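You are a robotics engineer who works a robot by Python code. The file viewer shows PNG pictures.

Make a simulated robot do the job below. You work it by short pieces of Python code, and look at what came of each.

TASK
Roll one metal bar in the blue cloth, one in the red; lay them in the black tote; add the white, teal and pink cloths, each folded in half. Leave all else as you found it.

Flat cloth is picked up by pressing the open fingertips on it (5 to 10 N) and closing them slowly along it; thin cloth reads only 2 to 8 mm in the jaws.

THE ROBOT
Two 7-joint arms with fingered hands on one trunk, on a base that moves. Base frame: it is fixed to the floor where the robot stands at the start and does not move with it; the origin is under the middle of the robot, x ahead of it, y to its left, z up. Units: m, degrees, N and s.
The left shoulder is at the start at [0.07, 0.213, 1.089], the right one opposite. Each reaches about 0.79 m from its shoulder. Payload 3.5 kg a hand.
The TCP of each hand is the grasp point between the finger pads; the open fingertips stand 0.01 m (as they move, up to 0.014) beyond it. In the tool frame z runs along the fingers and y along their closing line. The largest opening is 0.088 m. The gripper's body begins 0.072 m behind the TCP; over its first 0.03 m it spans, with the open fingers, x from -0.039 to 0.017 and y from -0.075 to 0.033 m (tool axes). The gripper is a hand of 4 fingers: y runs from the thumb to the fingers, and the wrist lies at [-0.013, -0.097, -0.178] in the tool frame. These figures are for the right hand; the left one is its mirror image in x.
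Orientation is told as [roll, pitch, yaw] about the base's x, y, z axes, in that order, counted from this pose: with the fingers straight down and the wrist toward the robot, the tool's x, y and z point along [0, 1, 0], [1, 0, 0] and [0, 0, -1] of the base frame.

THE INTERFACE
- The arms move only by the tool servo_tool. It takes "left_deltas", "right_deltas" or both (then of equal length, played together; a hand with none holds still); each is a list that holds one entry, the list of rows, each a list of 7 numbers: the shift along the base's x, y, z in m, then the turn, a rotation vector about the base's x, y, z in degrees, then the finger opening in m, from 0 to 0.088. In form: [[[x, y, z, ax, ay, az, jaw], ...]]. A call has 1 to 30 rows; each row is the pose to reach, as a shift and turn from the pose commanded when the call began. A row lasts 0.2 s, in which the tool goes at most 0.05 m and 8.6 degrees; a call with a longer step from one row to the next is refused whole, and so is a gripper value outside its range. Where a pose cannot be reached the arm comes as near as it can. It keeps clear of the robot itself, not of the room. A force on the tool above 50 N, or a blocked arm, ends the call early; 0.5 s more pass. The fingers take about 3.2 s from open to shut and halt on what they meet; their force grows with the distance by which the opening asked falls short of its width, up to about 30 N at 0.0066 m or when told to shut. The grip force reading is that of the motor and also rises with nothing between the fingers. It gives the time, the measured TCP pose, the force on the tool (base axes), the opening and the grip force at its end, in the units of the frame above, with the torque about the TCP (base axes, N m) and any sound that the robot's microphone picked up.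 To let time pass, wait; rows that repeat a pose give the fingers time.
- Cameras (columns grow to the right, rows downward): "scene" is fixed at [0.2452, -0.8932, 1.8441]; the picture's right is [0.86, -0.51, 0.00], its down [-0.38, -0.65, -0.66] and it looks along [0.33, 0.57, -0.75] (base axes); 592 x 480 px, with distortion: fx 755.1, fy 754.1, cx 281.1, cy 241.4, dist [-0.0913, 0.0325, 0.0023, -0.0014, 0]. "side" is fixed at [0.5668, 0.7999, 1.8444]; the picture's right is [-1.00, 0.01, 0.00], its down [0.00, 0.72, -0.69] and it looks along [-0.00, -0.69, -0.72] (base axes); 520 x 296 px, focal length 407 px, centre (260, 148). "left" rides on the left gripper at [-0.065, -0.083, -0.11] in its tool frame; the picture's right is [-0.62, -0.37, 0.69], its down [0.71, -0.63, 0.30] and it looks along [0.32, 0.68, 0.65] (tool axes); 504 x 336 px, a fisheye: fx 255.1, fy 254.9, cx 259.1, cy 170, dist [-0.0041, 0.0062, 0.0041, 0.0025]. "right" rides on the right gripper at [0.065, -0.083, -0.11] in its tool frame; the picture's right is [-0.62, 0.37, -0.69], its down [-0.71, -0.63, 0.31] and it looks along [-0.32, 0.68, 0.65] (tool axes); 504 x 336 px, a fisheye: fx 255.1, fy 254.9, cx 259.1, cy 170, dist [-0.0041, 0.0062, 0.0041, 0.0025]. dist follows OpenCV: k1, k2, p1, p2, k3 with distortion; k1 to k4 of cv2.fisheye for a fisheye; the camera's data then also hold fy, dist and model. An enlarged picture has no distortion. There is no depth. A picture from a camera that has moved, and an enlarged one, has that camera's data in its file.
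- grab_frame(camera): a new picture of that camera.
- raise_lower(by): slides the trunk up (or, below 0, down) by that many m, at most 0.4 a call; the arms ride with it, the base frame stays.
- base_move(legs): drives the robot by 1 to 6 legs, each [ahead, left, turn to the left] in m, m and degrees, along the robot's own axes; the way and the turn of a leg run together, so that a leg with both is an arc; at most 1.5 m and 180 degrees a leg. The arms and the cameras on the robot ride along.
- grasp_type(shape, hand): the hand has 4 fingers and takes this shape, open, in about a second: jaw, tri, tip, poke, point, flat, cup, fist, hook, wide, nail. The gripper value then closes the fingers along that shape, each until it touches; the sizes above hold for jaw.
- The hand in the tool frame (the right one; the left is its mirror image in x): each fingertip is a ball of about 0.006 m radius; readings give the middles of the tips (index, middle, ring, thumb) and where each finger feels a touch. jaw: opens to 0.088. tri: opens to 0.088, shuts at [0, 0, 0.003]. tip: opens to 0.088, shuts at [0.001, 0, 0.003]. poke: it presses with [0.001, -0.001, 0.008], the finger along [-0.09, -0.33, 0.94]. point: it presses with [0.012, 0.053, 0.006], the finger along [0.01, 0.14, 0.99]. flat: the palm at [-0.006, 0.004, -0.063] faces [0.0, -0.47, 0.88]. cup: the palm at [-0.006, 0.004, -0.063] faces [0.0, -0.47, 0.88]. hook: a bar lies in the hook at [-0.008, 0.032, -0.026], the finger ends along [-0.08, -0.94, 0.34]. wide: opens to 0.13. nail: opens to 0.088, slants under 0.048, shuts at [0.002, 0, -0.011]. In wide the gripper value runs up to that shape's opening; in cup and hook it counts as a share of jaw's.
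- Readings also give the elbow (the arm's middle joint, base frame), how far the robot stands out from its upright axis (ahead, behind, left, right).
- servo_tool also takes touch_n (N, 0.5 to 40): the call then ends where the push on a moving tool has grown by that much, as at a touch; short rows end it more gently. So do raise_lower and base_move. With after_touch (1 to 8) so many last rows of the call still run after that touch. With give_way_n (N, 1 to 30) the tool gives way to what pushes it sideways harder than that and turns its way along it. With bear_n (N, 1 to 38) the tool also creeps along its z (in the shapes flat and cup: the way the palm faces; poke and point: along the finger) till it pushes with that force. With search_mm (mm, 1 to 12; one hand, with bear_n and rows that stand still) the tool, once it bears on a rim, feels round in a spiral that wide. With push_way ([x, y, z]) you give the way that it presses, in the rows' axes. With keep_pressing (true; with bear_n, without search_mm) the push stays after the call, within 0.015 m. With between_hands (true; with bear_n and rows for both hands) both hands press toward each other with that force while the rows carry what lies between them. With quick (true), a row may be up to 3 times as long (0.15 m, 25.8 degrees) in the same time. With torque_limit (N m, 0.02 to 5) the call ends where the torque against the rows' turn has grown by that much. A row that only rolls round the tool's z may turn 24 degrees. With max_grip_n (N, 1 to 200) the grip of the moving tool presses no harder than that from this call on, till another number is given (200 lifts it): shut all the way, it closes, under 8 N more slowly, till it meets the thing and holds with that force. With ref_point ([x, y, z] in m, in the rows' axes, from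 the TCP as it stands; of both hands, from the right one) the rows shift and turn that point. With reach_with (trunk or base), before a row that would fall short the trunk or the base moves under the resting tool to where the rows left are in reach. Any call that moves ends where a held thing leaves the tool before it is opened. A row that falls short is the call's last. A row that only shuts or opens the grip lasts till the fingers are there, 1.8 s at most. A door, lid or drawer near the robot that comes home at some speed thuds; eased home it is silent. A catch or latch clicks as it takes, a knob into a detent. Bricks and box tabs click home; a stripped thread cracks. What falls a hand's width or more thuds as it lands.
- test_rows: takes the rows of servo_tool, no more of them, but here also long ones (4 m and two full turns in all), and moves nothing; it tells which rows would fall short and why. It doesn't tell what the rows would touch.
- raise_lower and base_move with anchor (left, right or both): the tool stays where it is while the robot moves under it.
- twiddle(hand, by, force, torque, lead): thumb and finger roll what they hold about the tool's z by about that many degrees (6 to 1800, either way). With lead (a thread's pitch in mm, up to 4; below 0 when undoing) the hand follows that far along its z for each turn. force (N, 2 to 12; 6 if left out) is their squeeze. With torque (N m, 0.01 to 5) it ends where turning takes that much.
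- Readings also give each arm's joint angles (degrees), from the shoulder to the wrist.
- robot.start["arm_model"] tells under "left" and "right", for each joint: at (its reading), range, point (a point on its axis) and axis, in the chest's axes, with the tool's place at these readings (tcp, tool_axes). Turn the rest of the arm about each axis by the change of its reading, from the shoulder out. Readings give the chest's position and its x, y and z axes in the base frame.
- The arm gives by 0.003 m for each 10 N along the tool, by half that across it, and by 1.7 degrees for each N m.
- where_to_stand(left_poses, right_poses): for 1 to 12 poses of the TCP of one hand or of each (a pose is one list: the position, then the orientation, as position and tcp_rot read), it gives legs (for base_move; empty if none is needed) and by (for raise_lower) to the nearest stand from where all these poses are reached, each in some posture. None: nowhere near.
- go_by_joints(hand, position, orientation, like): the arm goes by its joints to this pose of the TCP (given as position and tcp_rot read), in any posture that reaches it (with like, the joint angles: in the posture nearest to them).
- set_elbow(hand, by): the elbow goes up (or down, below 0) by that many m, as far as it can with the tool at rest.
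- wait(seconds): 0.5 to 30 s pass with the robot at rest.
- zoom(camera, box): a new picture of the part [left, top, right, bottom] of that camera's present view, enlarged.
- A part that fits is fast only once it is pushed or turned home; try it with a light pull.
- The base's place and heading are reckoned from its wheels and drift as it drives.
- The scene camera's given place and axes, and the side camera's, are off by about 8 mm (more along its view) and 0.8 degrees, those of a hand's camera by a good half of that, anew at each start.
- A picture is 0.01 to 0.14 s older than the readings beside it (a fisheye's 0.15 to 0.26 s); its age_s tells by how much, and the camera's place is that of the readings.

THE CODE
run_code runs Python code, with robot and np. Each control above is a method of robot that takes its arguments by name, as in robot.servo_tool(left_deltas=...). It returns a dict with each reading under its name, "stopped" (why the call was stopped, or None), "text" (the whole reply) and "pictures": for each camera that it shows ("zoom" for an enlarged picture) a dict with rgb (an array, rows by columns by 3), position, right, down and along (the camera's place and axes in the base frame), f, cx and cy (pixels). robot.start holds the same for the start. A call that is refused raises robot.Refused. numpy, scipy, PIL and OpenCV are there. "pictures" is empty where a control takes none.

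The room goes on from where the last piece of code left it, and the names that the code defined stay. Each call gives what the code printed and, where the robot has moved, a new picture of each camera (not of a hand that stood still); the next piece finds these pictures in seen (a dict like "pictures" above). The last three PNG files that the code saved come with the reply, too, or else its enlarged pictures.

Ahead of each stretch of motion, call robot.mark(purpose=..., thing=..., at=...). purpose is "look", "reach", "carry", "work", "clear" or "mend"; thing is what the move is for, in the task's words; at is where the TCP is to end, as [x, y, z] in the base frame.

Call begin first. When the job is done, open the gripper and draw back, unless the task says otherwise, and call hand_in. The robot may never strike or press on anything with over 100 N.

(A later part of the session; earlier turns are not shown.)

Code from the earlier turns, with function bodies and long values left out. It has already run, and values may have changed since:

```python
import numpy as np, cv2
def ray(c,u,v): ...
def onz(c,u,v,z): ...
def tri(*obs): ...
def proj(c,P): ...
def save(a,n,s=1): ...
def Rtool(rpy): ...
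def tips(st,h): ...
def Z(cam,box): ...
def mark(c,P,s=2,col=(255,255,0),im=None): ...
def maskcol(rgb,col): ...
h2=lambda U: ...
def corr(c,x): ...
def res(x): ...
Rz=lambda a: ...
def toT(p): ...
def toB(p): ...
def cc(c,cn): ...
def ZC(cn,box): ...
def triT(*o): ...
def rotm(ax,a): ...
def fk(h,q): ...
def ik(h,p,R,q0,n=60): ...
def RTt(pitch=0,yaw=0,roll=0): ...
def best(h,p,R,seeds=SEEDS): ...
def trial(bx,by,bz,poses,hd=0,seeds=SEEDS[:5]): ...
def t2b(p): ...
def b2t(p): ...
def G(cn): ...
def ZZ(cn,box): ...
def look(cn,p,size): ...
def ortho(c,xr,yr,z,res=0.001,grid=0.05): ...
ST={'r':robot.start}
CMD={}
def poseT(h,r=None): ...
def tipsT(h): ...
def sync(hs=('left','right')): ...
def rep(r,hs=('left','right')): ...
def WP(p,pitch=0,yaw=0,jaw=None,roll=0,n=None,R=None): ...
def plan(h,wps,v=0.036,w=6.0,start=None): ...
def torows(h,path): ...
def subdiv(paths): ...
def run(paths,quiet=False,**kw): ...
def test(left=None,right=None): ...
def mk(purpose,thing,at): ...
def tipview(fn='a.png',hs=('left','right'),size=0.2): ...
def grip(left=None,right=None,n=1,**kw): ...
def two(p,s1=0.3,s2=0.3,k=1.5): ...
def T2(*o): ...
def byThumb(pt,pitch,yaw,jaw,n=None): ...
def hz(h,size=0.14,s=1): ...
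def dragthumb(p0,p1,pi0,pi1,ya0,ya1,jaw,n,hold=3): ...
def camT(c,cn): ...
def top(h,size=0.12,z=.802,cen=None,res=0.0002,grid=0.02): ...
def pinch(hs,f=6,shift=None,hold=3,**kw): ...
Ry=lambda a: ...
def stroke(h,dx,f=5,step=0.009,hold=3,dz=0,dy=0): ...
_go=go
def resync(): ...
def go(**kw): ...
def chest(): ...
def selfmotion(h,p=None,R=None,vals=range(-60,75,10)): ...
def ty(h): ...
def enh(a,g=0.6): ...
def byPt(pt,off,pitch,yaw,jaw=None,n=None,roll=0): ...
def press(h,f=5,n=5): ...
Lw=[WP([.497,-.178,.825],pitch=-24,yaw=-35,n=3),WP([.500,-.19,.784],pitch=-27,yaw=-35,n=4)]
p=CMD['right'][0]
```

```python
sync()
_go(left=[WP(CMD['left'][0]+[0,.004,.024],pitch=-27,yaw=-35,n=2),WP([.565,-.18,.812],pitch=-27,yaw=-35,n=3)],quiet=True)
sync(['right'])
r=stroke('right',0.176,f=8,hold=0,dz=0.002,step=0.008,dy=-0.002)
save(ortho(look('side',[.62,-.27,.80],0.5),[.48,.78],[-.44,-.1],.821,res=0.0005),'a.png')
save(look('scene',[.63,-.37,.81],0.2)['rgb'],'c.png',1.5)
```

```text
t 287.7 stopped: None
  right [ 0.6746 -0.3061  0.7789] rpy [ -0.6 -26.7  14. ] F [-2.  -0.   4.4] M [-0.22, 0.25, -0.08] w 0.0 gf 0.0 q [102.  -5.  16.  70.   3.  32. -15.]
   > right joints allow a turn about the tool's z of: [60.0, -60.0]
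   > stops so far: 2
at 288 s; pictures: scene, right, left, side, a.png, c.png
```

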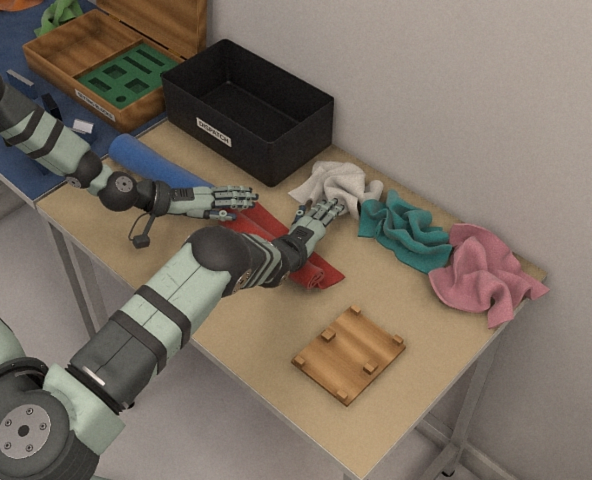

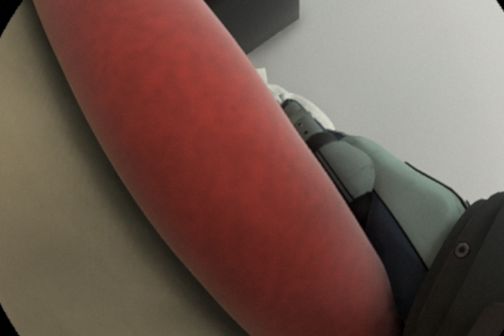

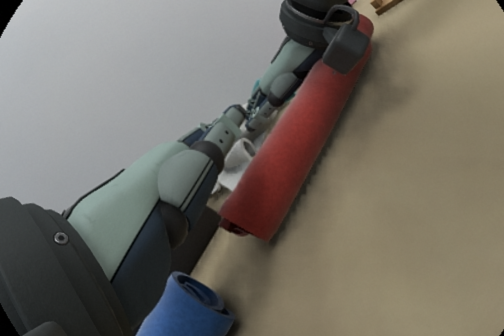

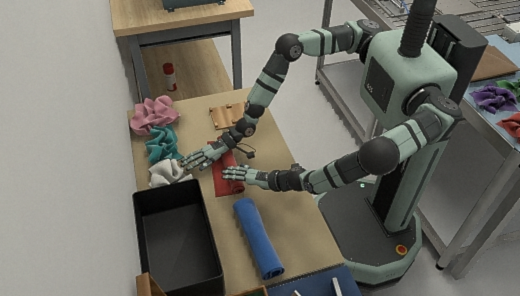

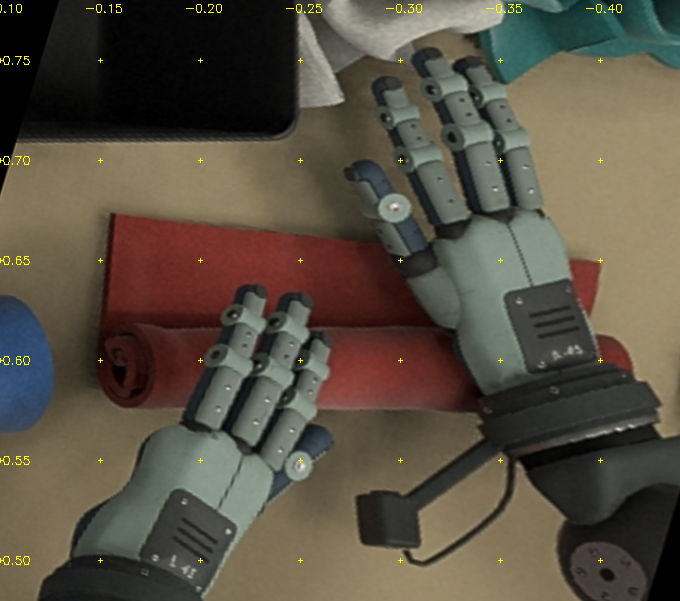

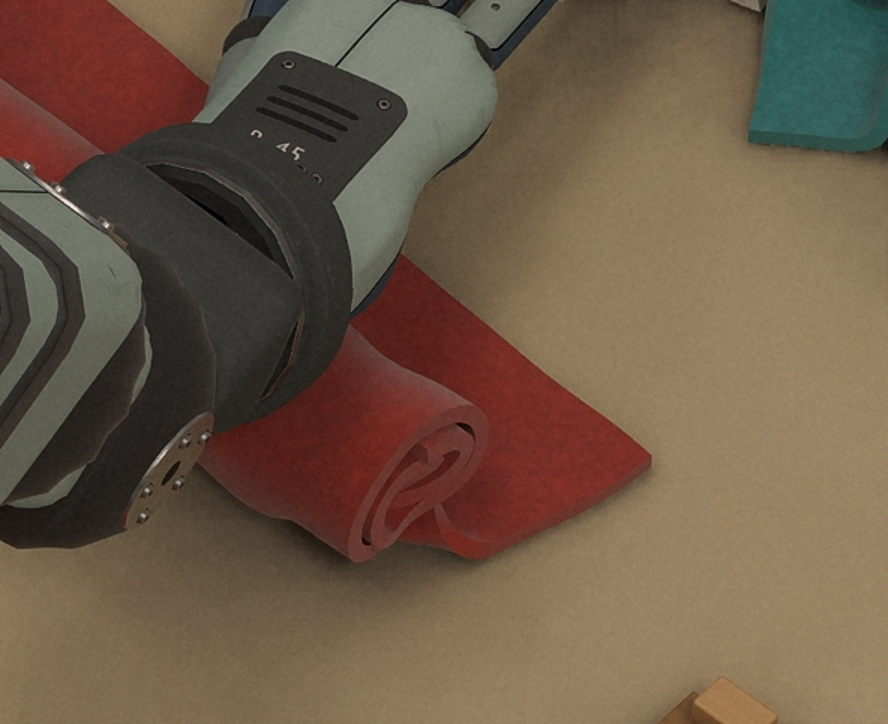

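```python
mk('work','red roll: hold it against rolling back',[.539,-.19,.782])
_go(left=[WP([.542,-.188,.80],pitch=-27,yaw=-35,n=2),WP([.539,-.19,.784],pitch=-27,yaw=-35,n=2)],quiet=True)
sync(['left']);r=press('left',6,5)
mk('work','roll the bar in the red cloth',[.70,-.305,.785])
sync(['right']);p=CMD['right'][0]
_go(right=[WP(p+[-.002,-.002,.026],pitch=-27,yaw=14,n=2),WP([.60,-.308,.813],pitch=-27,yaw=14,n=3),WP([.541,-.306,.80],pitch=-27,yaw=14,n=2),WP([.537,-.304,.784],pitch=-27,yaw=14,n=2)],quiet=True)
sync(['right']);r=press('right',8,5)
save(ortho(look('side',[.6,-.27,.80],0.5),[.48,.74],[-.44,-.1],.823,res=0.0005),'a.png')
save(look('scene',[.6,-.37,.81],0.2)['rgb'],'c.png',1.5)
```

```text
t 290.8 stopped: None
  left [ 0.539  -0.1893  0.7784] rpy [  0.  -26.6 -34.7] F [-0.5 -0.9  4.8] M [-0.05, -0.38, 0.2] w 0.0 gf 0.1 q [102.  27.  27. 103. -28.  30. -74.]
   > left_mean force: [-0.26, -0.51, 3.55]
   > left_still pressing with: 6
   > right_mean force: [-1.59, -0.43, 3.98]
   > left joints allow a turn about the tool's z of: [170.0, -70.0]
   > stops so far: 2
t 295.0 stopped: None
  right [ 0.5382 -0.304   0.7792] rpy [  0.4 -28.1  13.9] F [ 0.4 -0.2  6. ] M [0.13, -0.25, 0.01] w 0.0 gf 0.0 q [111.  -4.  21. 106.  11.  60.  -8.]
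   > left_mean force: [-0.91, -0.5, 4.9]
   > left_still pressing with: 6
   > right_mean force: [0.07, -0.72, 3.6]
   > right_still pressing with: 8
   > right joints allow a turn about the tool's z of: [30.0, -20.0]
   > stops so far: 2
at 295 s; pictures: scene, right, left, side, a.png, c.png
```

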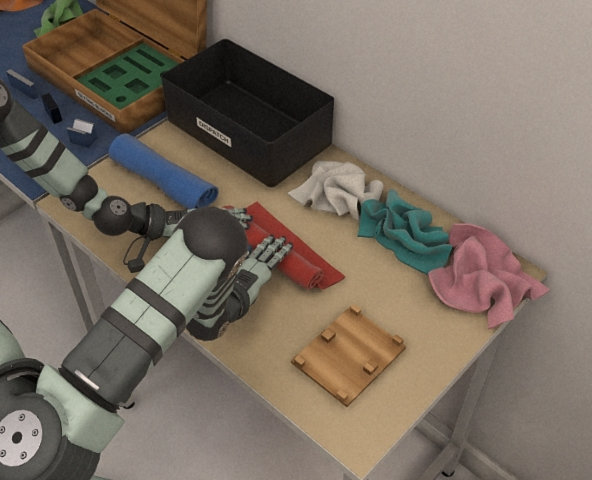

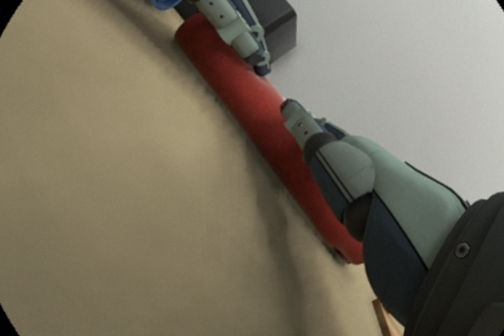

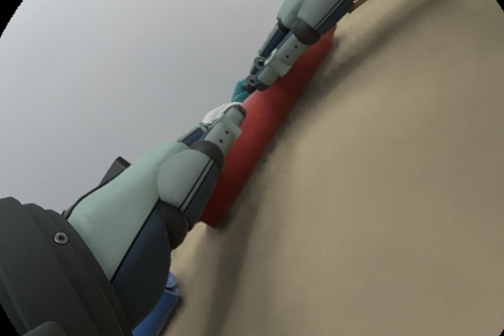

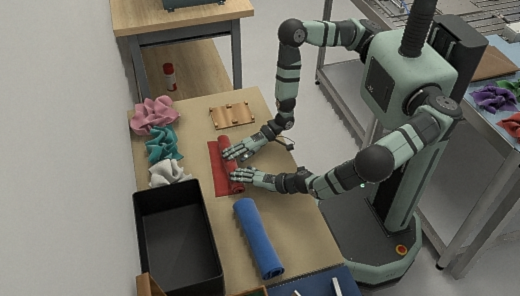

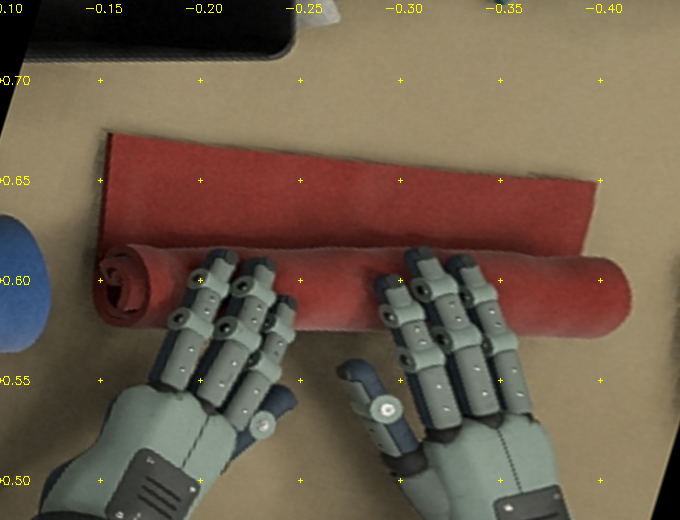

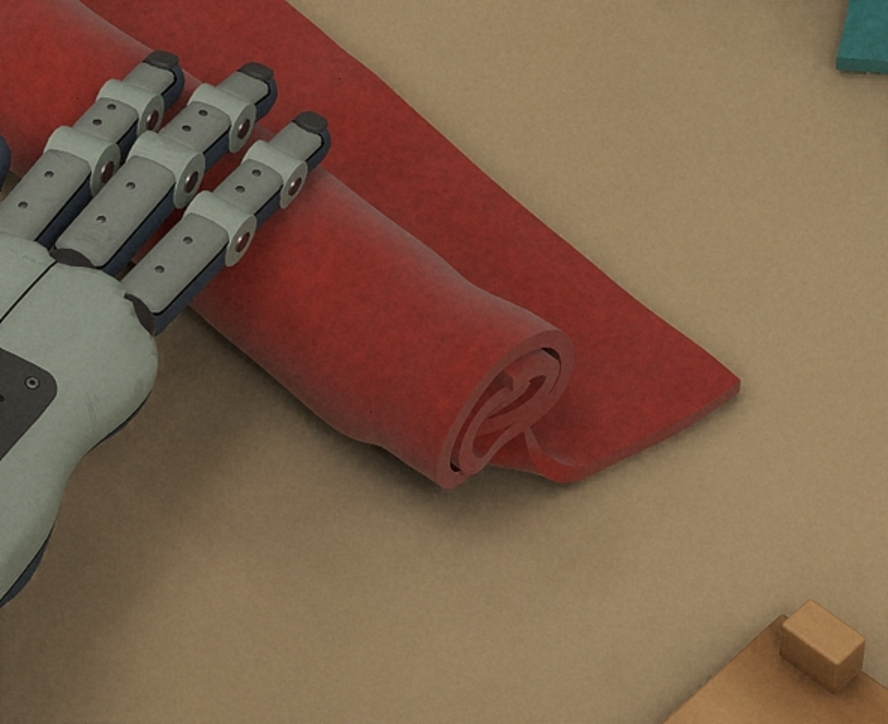

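```python
sync()
_go(left=[WP(CMD['left'][0]+[0,.004,.024],pitch=-27,yaw=-35,n=2),WP([.575,-.178,.814],pitch=-27,yaw=-35,n=2)],quiet=True)
sync(['right'])
r=stroke('right',0.08,f=11,hold=1,dz=0.002,step=0.006)
save(ortho(look('side',[.62,-.27,.80],0.5),[.48,.78],[-.44,-.1],.821,res=0.0005),'a.png')
save(look('scene',[.63,-.37,.81],0.2)['rgb'],'c.png',1.5)
```

```text
t 300.3 stopped: None
  right [ 0.6176 -0.3016  0.7842] rpy [  1.3 -28.8  13.9] F [-3.6  0.5 14.8] M [0.48, -0.08, 0.14] w 0.0806 gf 0.2 q [108.  -6.  16.  88.   2.  45. -12.]
   > right joints allow a turn about the tool's z of: [90.0, -90.0]
   > stops so far: 2
at 300 s; pictures: scene, right, left, side, a.png, c.png
```

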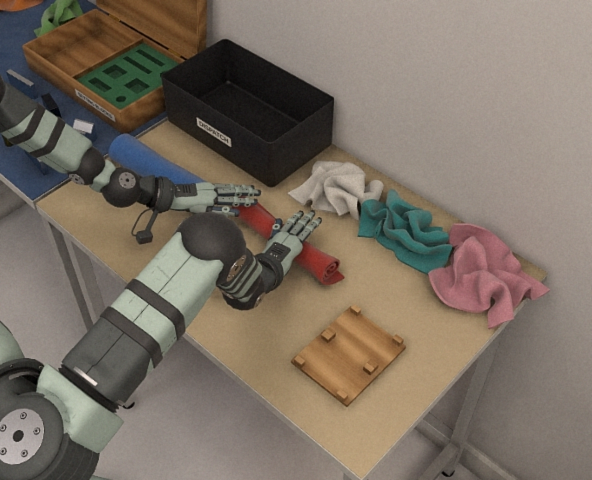

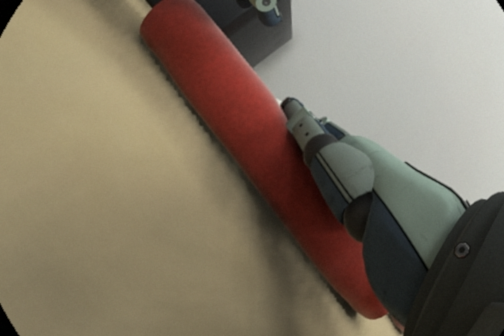

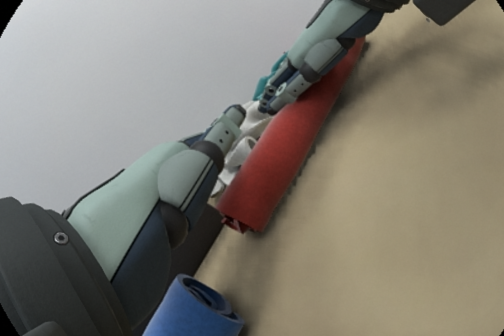

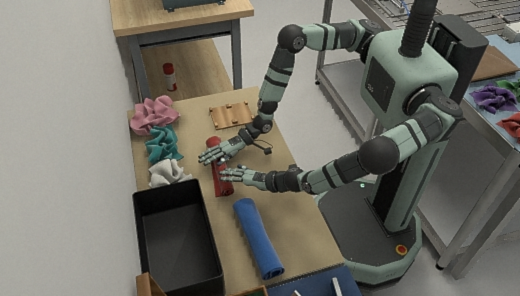

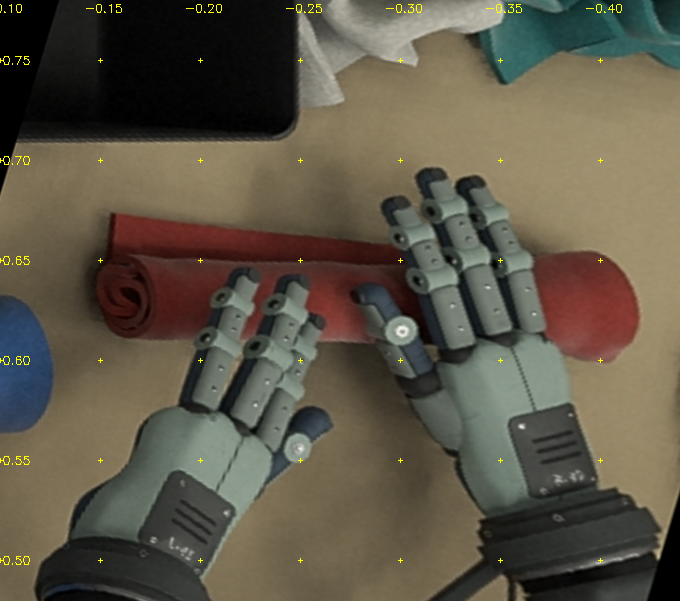

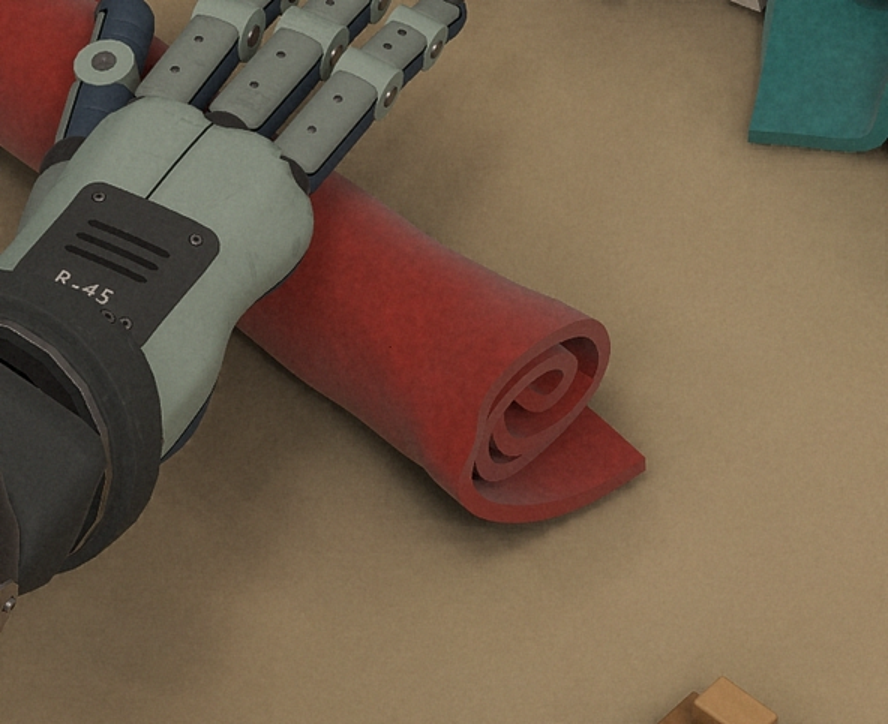

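```python
r=stroke('right',0.096,f=11,hold=0,dz=0.001,step=0.006)
save(ortho(look('side',[.65,-.27,.80],0.5),[.52,.82],[-.44,-.1],.821,res=0.0005),'a.png')
save(look('scene',[.67,-.36,.81],0.24)['rgb'],'c.png',1.5)
save(look('left',[.67,-.2,.82],0.14)['rgb'],'b.png',1.5)
```

```text
t 304.0 stopped: None
  right [ 0.713  -0.3026  0.7841] rpy [  0.6 -27.5  14.1] F [-4.1  0.2 11.7] M [-0.06, 0.31, 0.01] w 0.0 gf 0.1 q [ 96.  -7.  13.  55.   0.  22. -13.]
   > right joints allow a turn about the tool's z of: [50.0, -40.0]
   > stops so far: 2
at 305 s; pictures: scene, right, side, a.png, c.png, b.png
```

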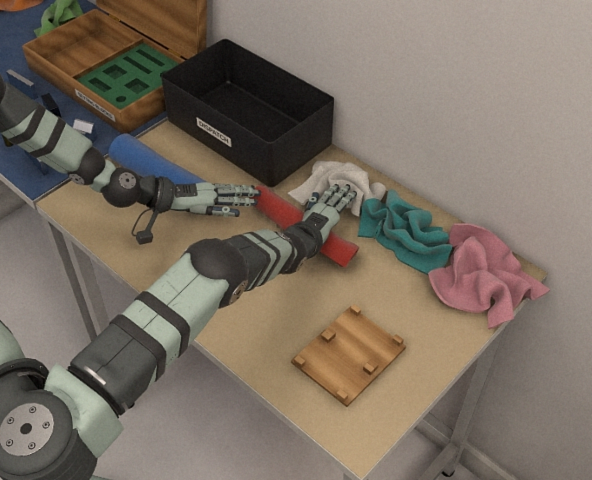

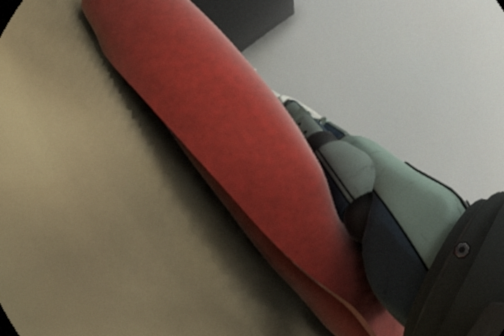

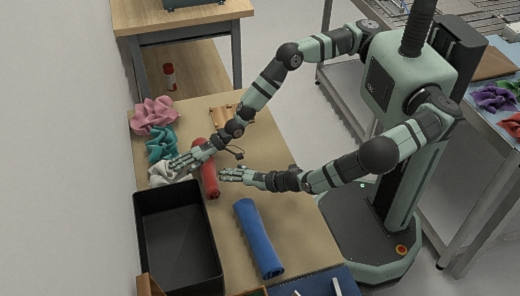

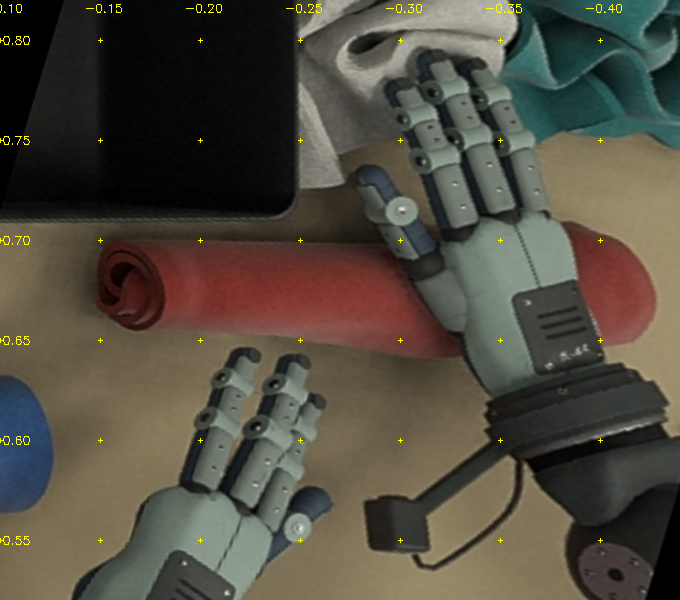

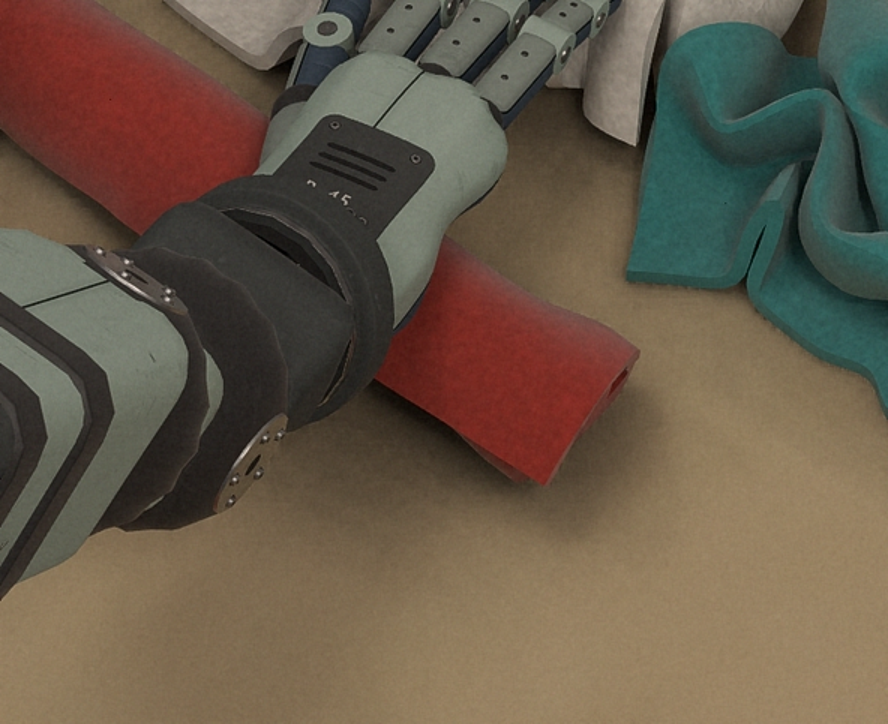

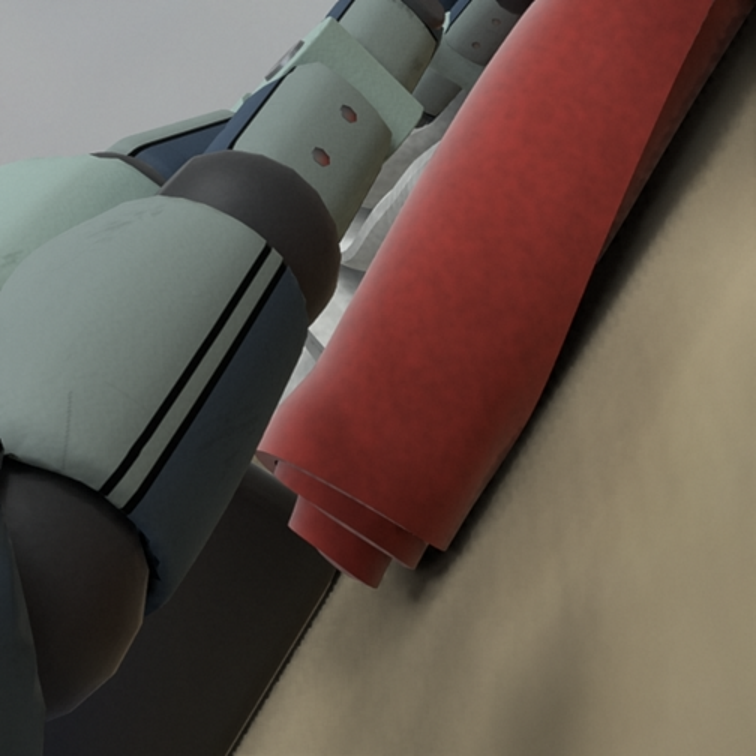

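```python
rep(ST['r'])
cs=G('scene');cd=G('side')
save(cs['rgb'],'c.png',2)
two([0.68,-0.28,0.82],0.5,0.5,1.5)
print(tipsT('right'),tipsT('left'))
```

```text
t 304.0 stopped: None
  left [ 0.5741 -0.1769  0.8111] rpy [  0.1 -26.  -34.7] F [-0.5 -0.8  0.1] M [0.05, -0.04, 0.14] w 0.0 gf 0.0 q [108.  27.  27.  98. -21.  23. -66.]
  right [ 0.713  -0.3026  0.7841] rpy [  0.6 -27.5  14.1] F [-4.1  0.2 11.7] M [-0.06, 0.31, 0.01] w 0.0 gf 0.1 q [ 96.  -7.  13.  55.   0.  22. -13.]
   > right joints allow a turn about the tool's z of: [50.0, -40.0]
   > stops so far: 2
[[ 0.77049939 -0.27846729  0.8402984 ]
 [ 0.78497051 -0.29364477  0.83971448]
 [ 0.78181142 -0.3135497   0.83932242]
 [ 0.72770489 -0.26424566  0.84017369]] [[ 0.62114731 -0.2208703   0.86162095]
 [ 0.63886534 -0.21172826  0.86455257]
 [ 0.64258718 -0.19119808  0.86193918]
 [ 0.5756039  -0.21954836  0.86853326]]
at 305 s; pictures: c.png, a.png, b.png
```

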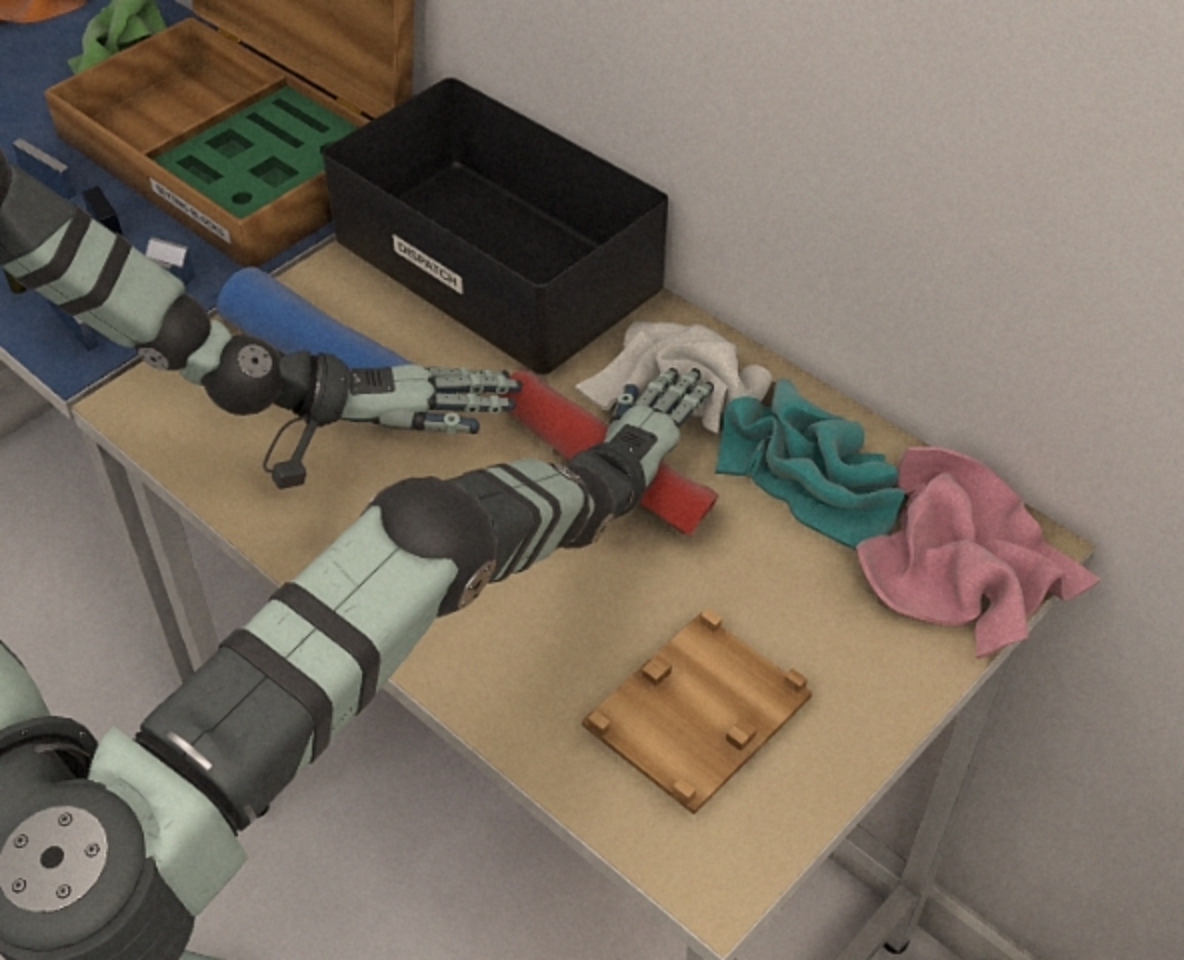

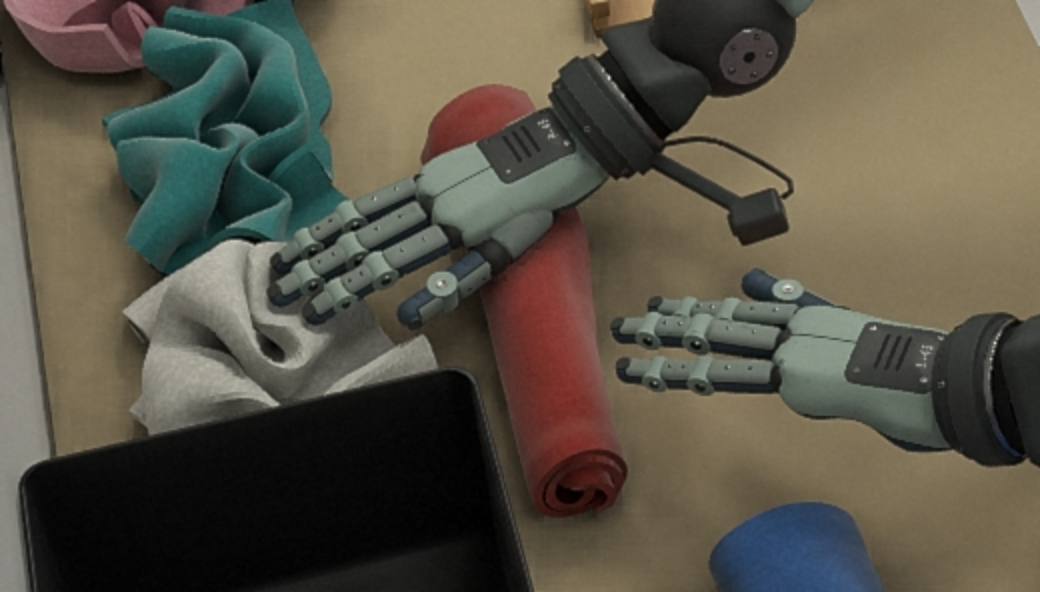

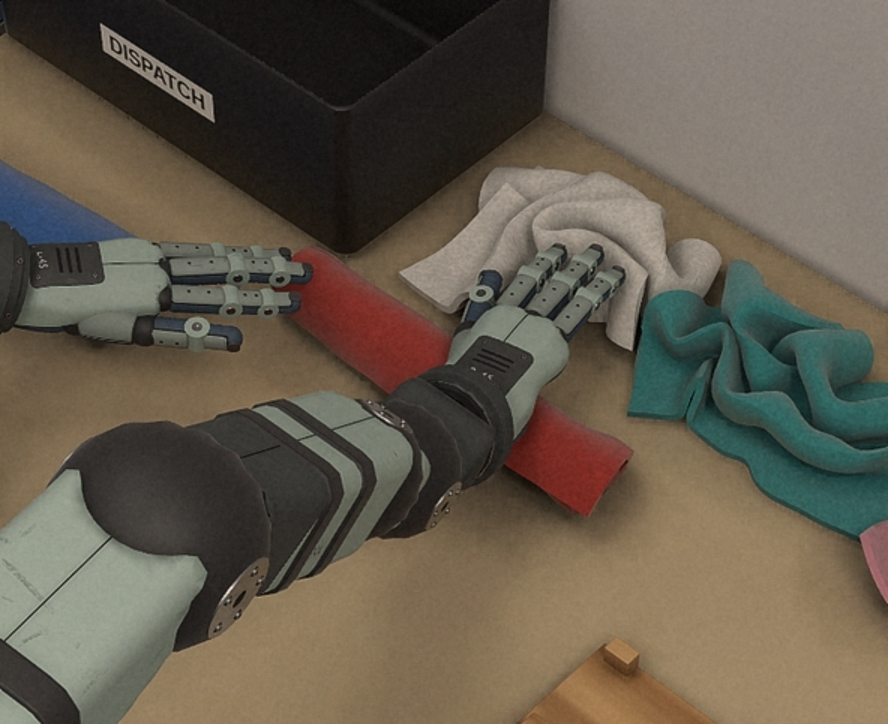

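```python
save(look('side',[0.675,-0.155,0.82],0.22)['rgb'],'a.png',2)
save(look('left',[0.675,-0.25,0.82],0.35)['rgb'],'b.png',2)
save(look('right',[0.675,-0.25,0.82],0.35)['rgb'],'c.png',2)
```

```text
at 305 s; pictures: a.png, b.png, c.png
```

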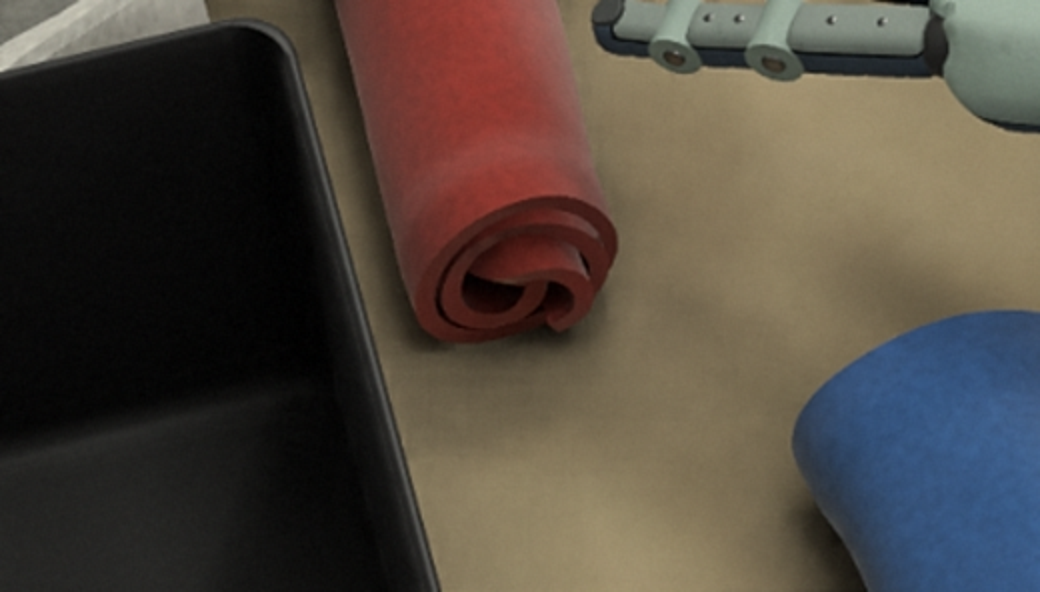

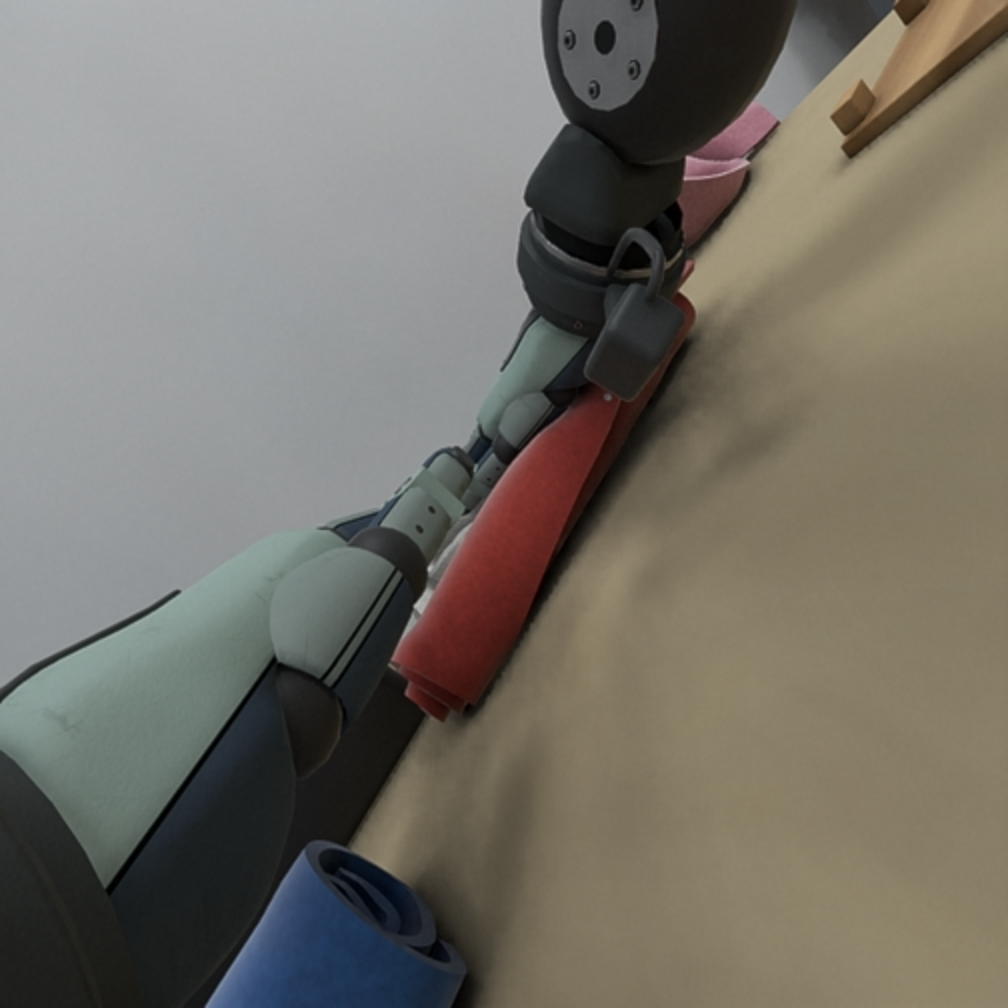

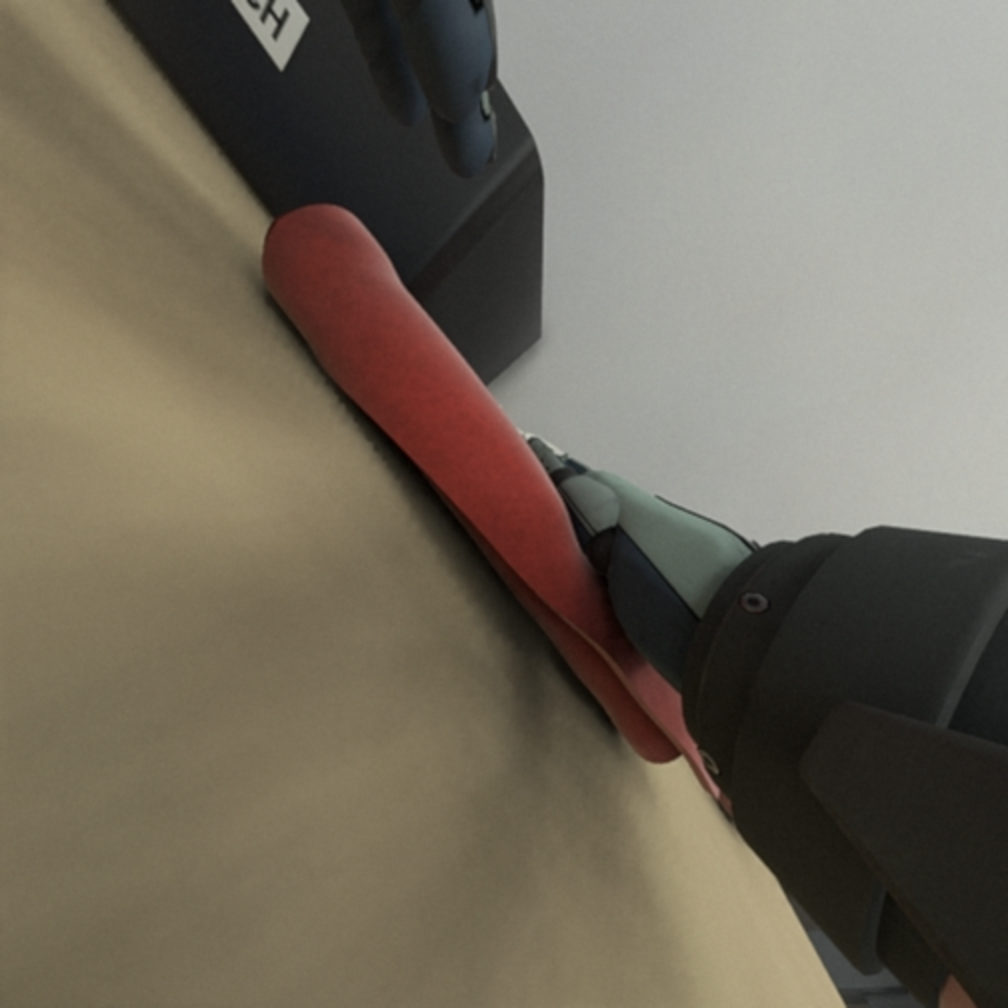

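```python
sync(['right'])
p,R,j=CMD['right']
mk('clear','red roll',p+[-0.004,0,0.016])
r=run({'right':[(p+np.array([-0.004,0,0.016])*s,R,j) for s in np.linspace(0,1,7)[1:]]})
save(look('side',[0.675,-0.2,0.82],0.4)['rgb'],'a.png',2)
save(look('left',[0.675,-0.25,0.82],0.35)['rgb'],'b.png',1.5)
```

```text
t 306.3 stopped: None
  right [ 0.7104 -0.3031  0.7934] rpy [  0.3 -27.3  14.1] F [-0.1 -0.1  0.2] M [0.0, 0.02, -0.01] w 0.0 gf 0.0 q [ 99.  -7.  14.  59.   1.  24. -13.]
   > right joints allow a turn about the tool's z of: [50.0, -50.0]
   > stops so far: 2
at 308 s; pictures: scene, right, side, a.png, b.png
```

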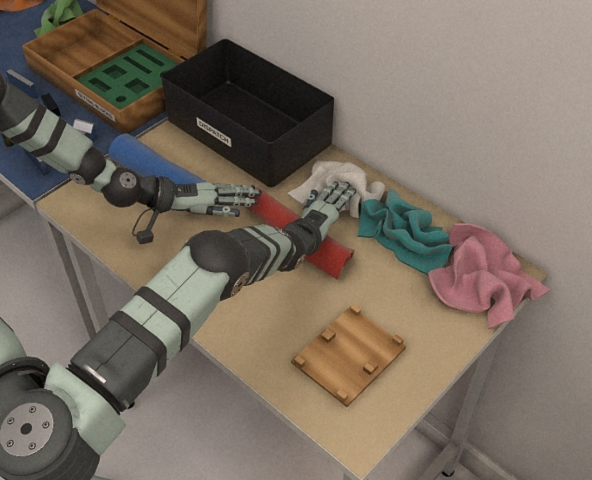

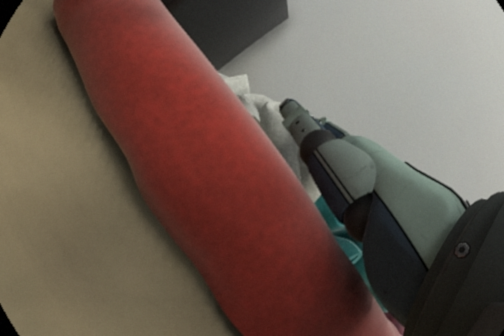

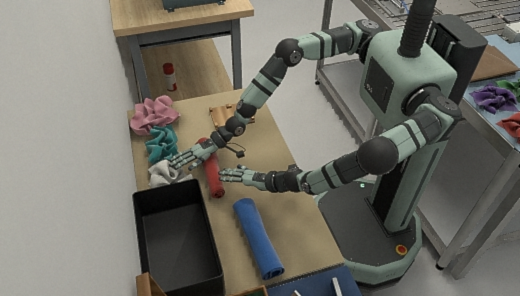

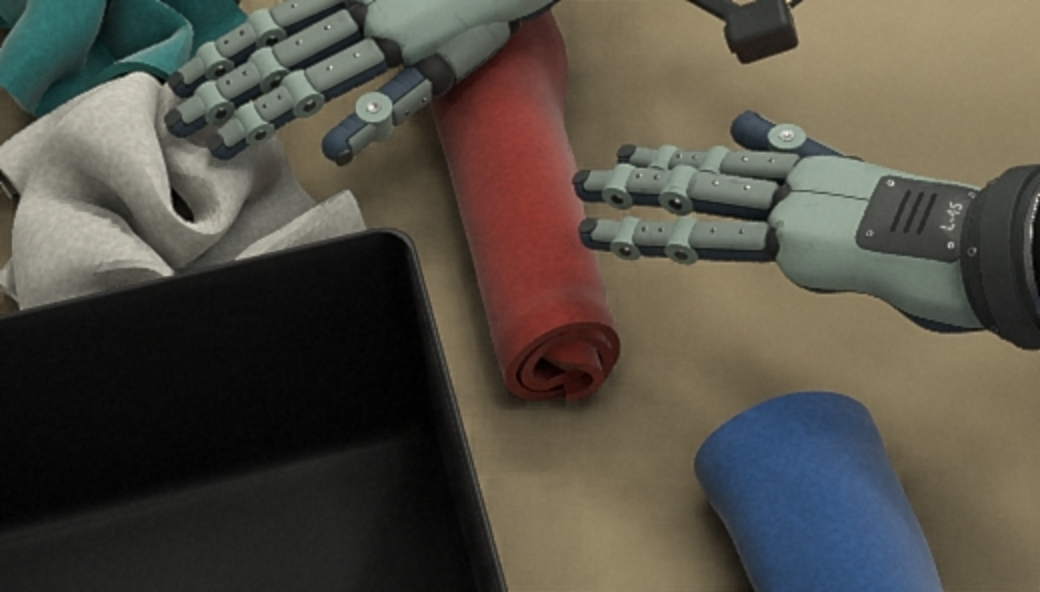

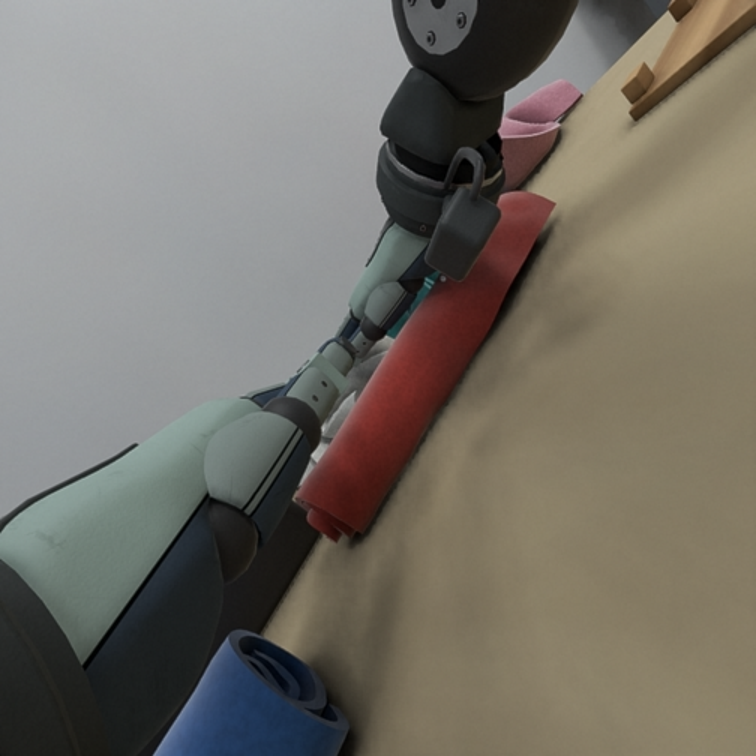

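```python
cs=G('scene');cd=G('side')
print(cs['position'],cd['position'])
save(look('side',[0.15,-0.267,0.1],1.3)['rgb'],'a.png',2)
save(look('scene',[0.8,-0.42,0.82],0.62)['rgb'],'b.png',2)
save(look('side',[0.8,-0.42,0.82],0.62)['rgb'],'c.png',2)
```

```text
[-0.02519828 -0.92312928  1.84724856] [0.76741991 0.60595085 1.84093881]
at 309 s; pictures: a.png, b.png, c.png
```

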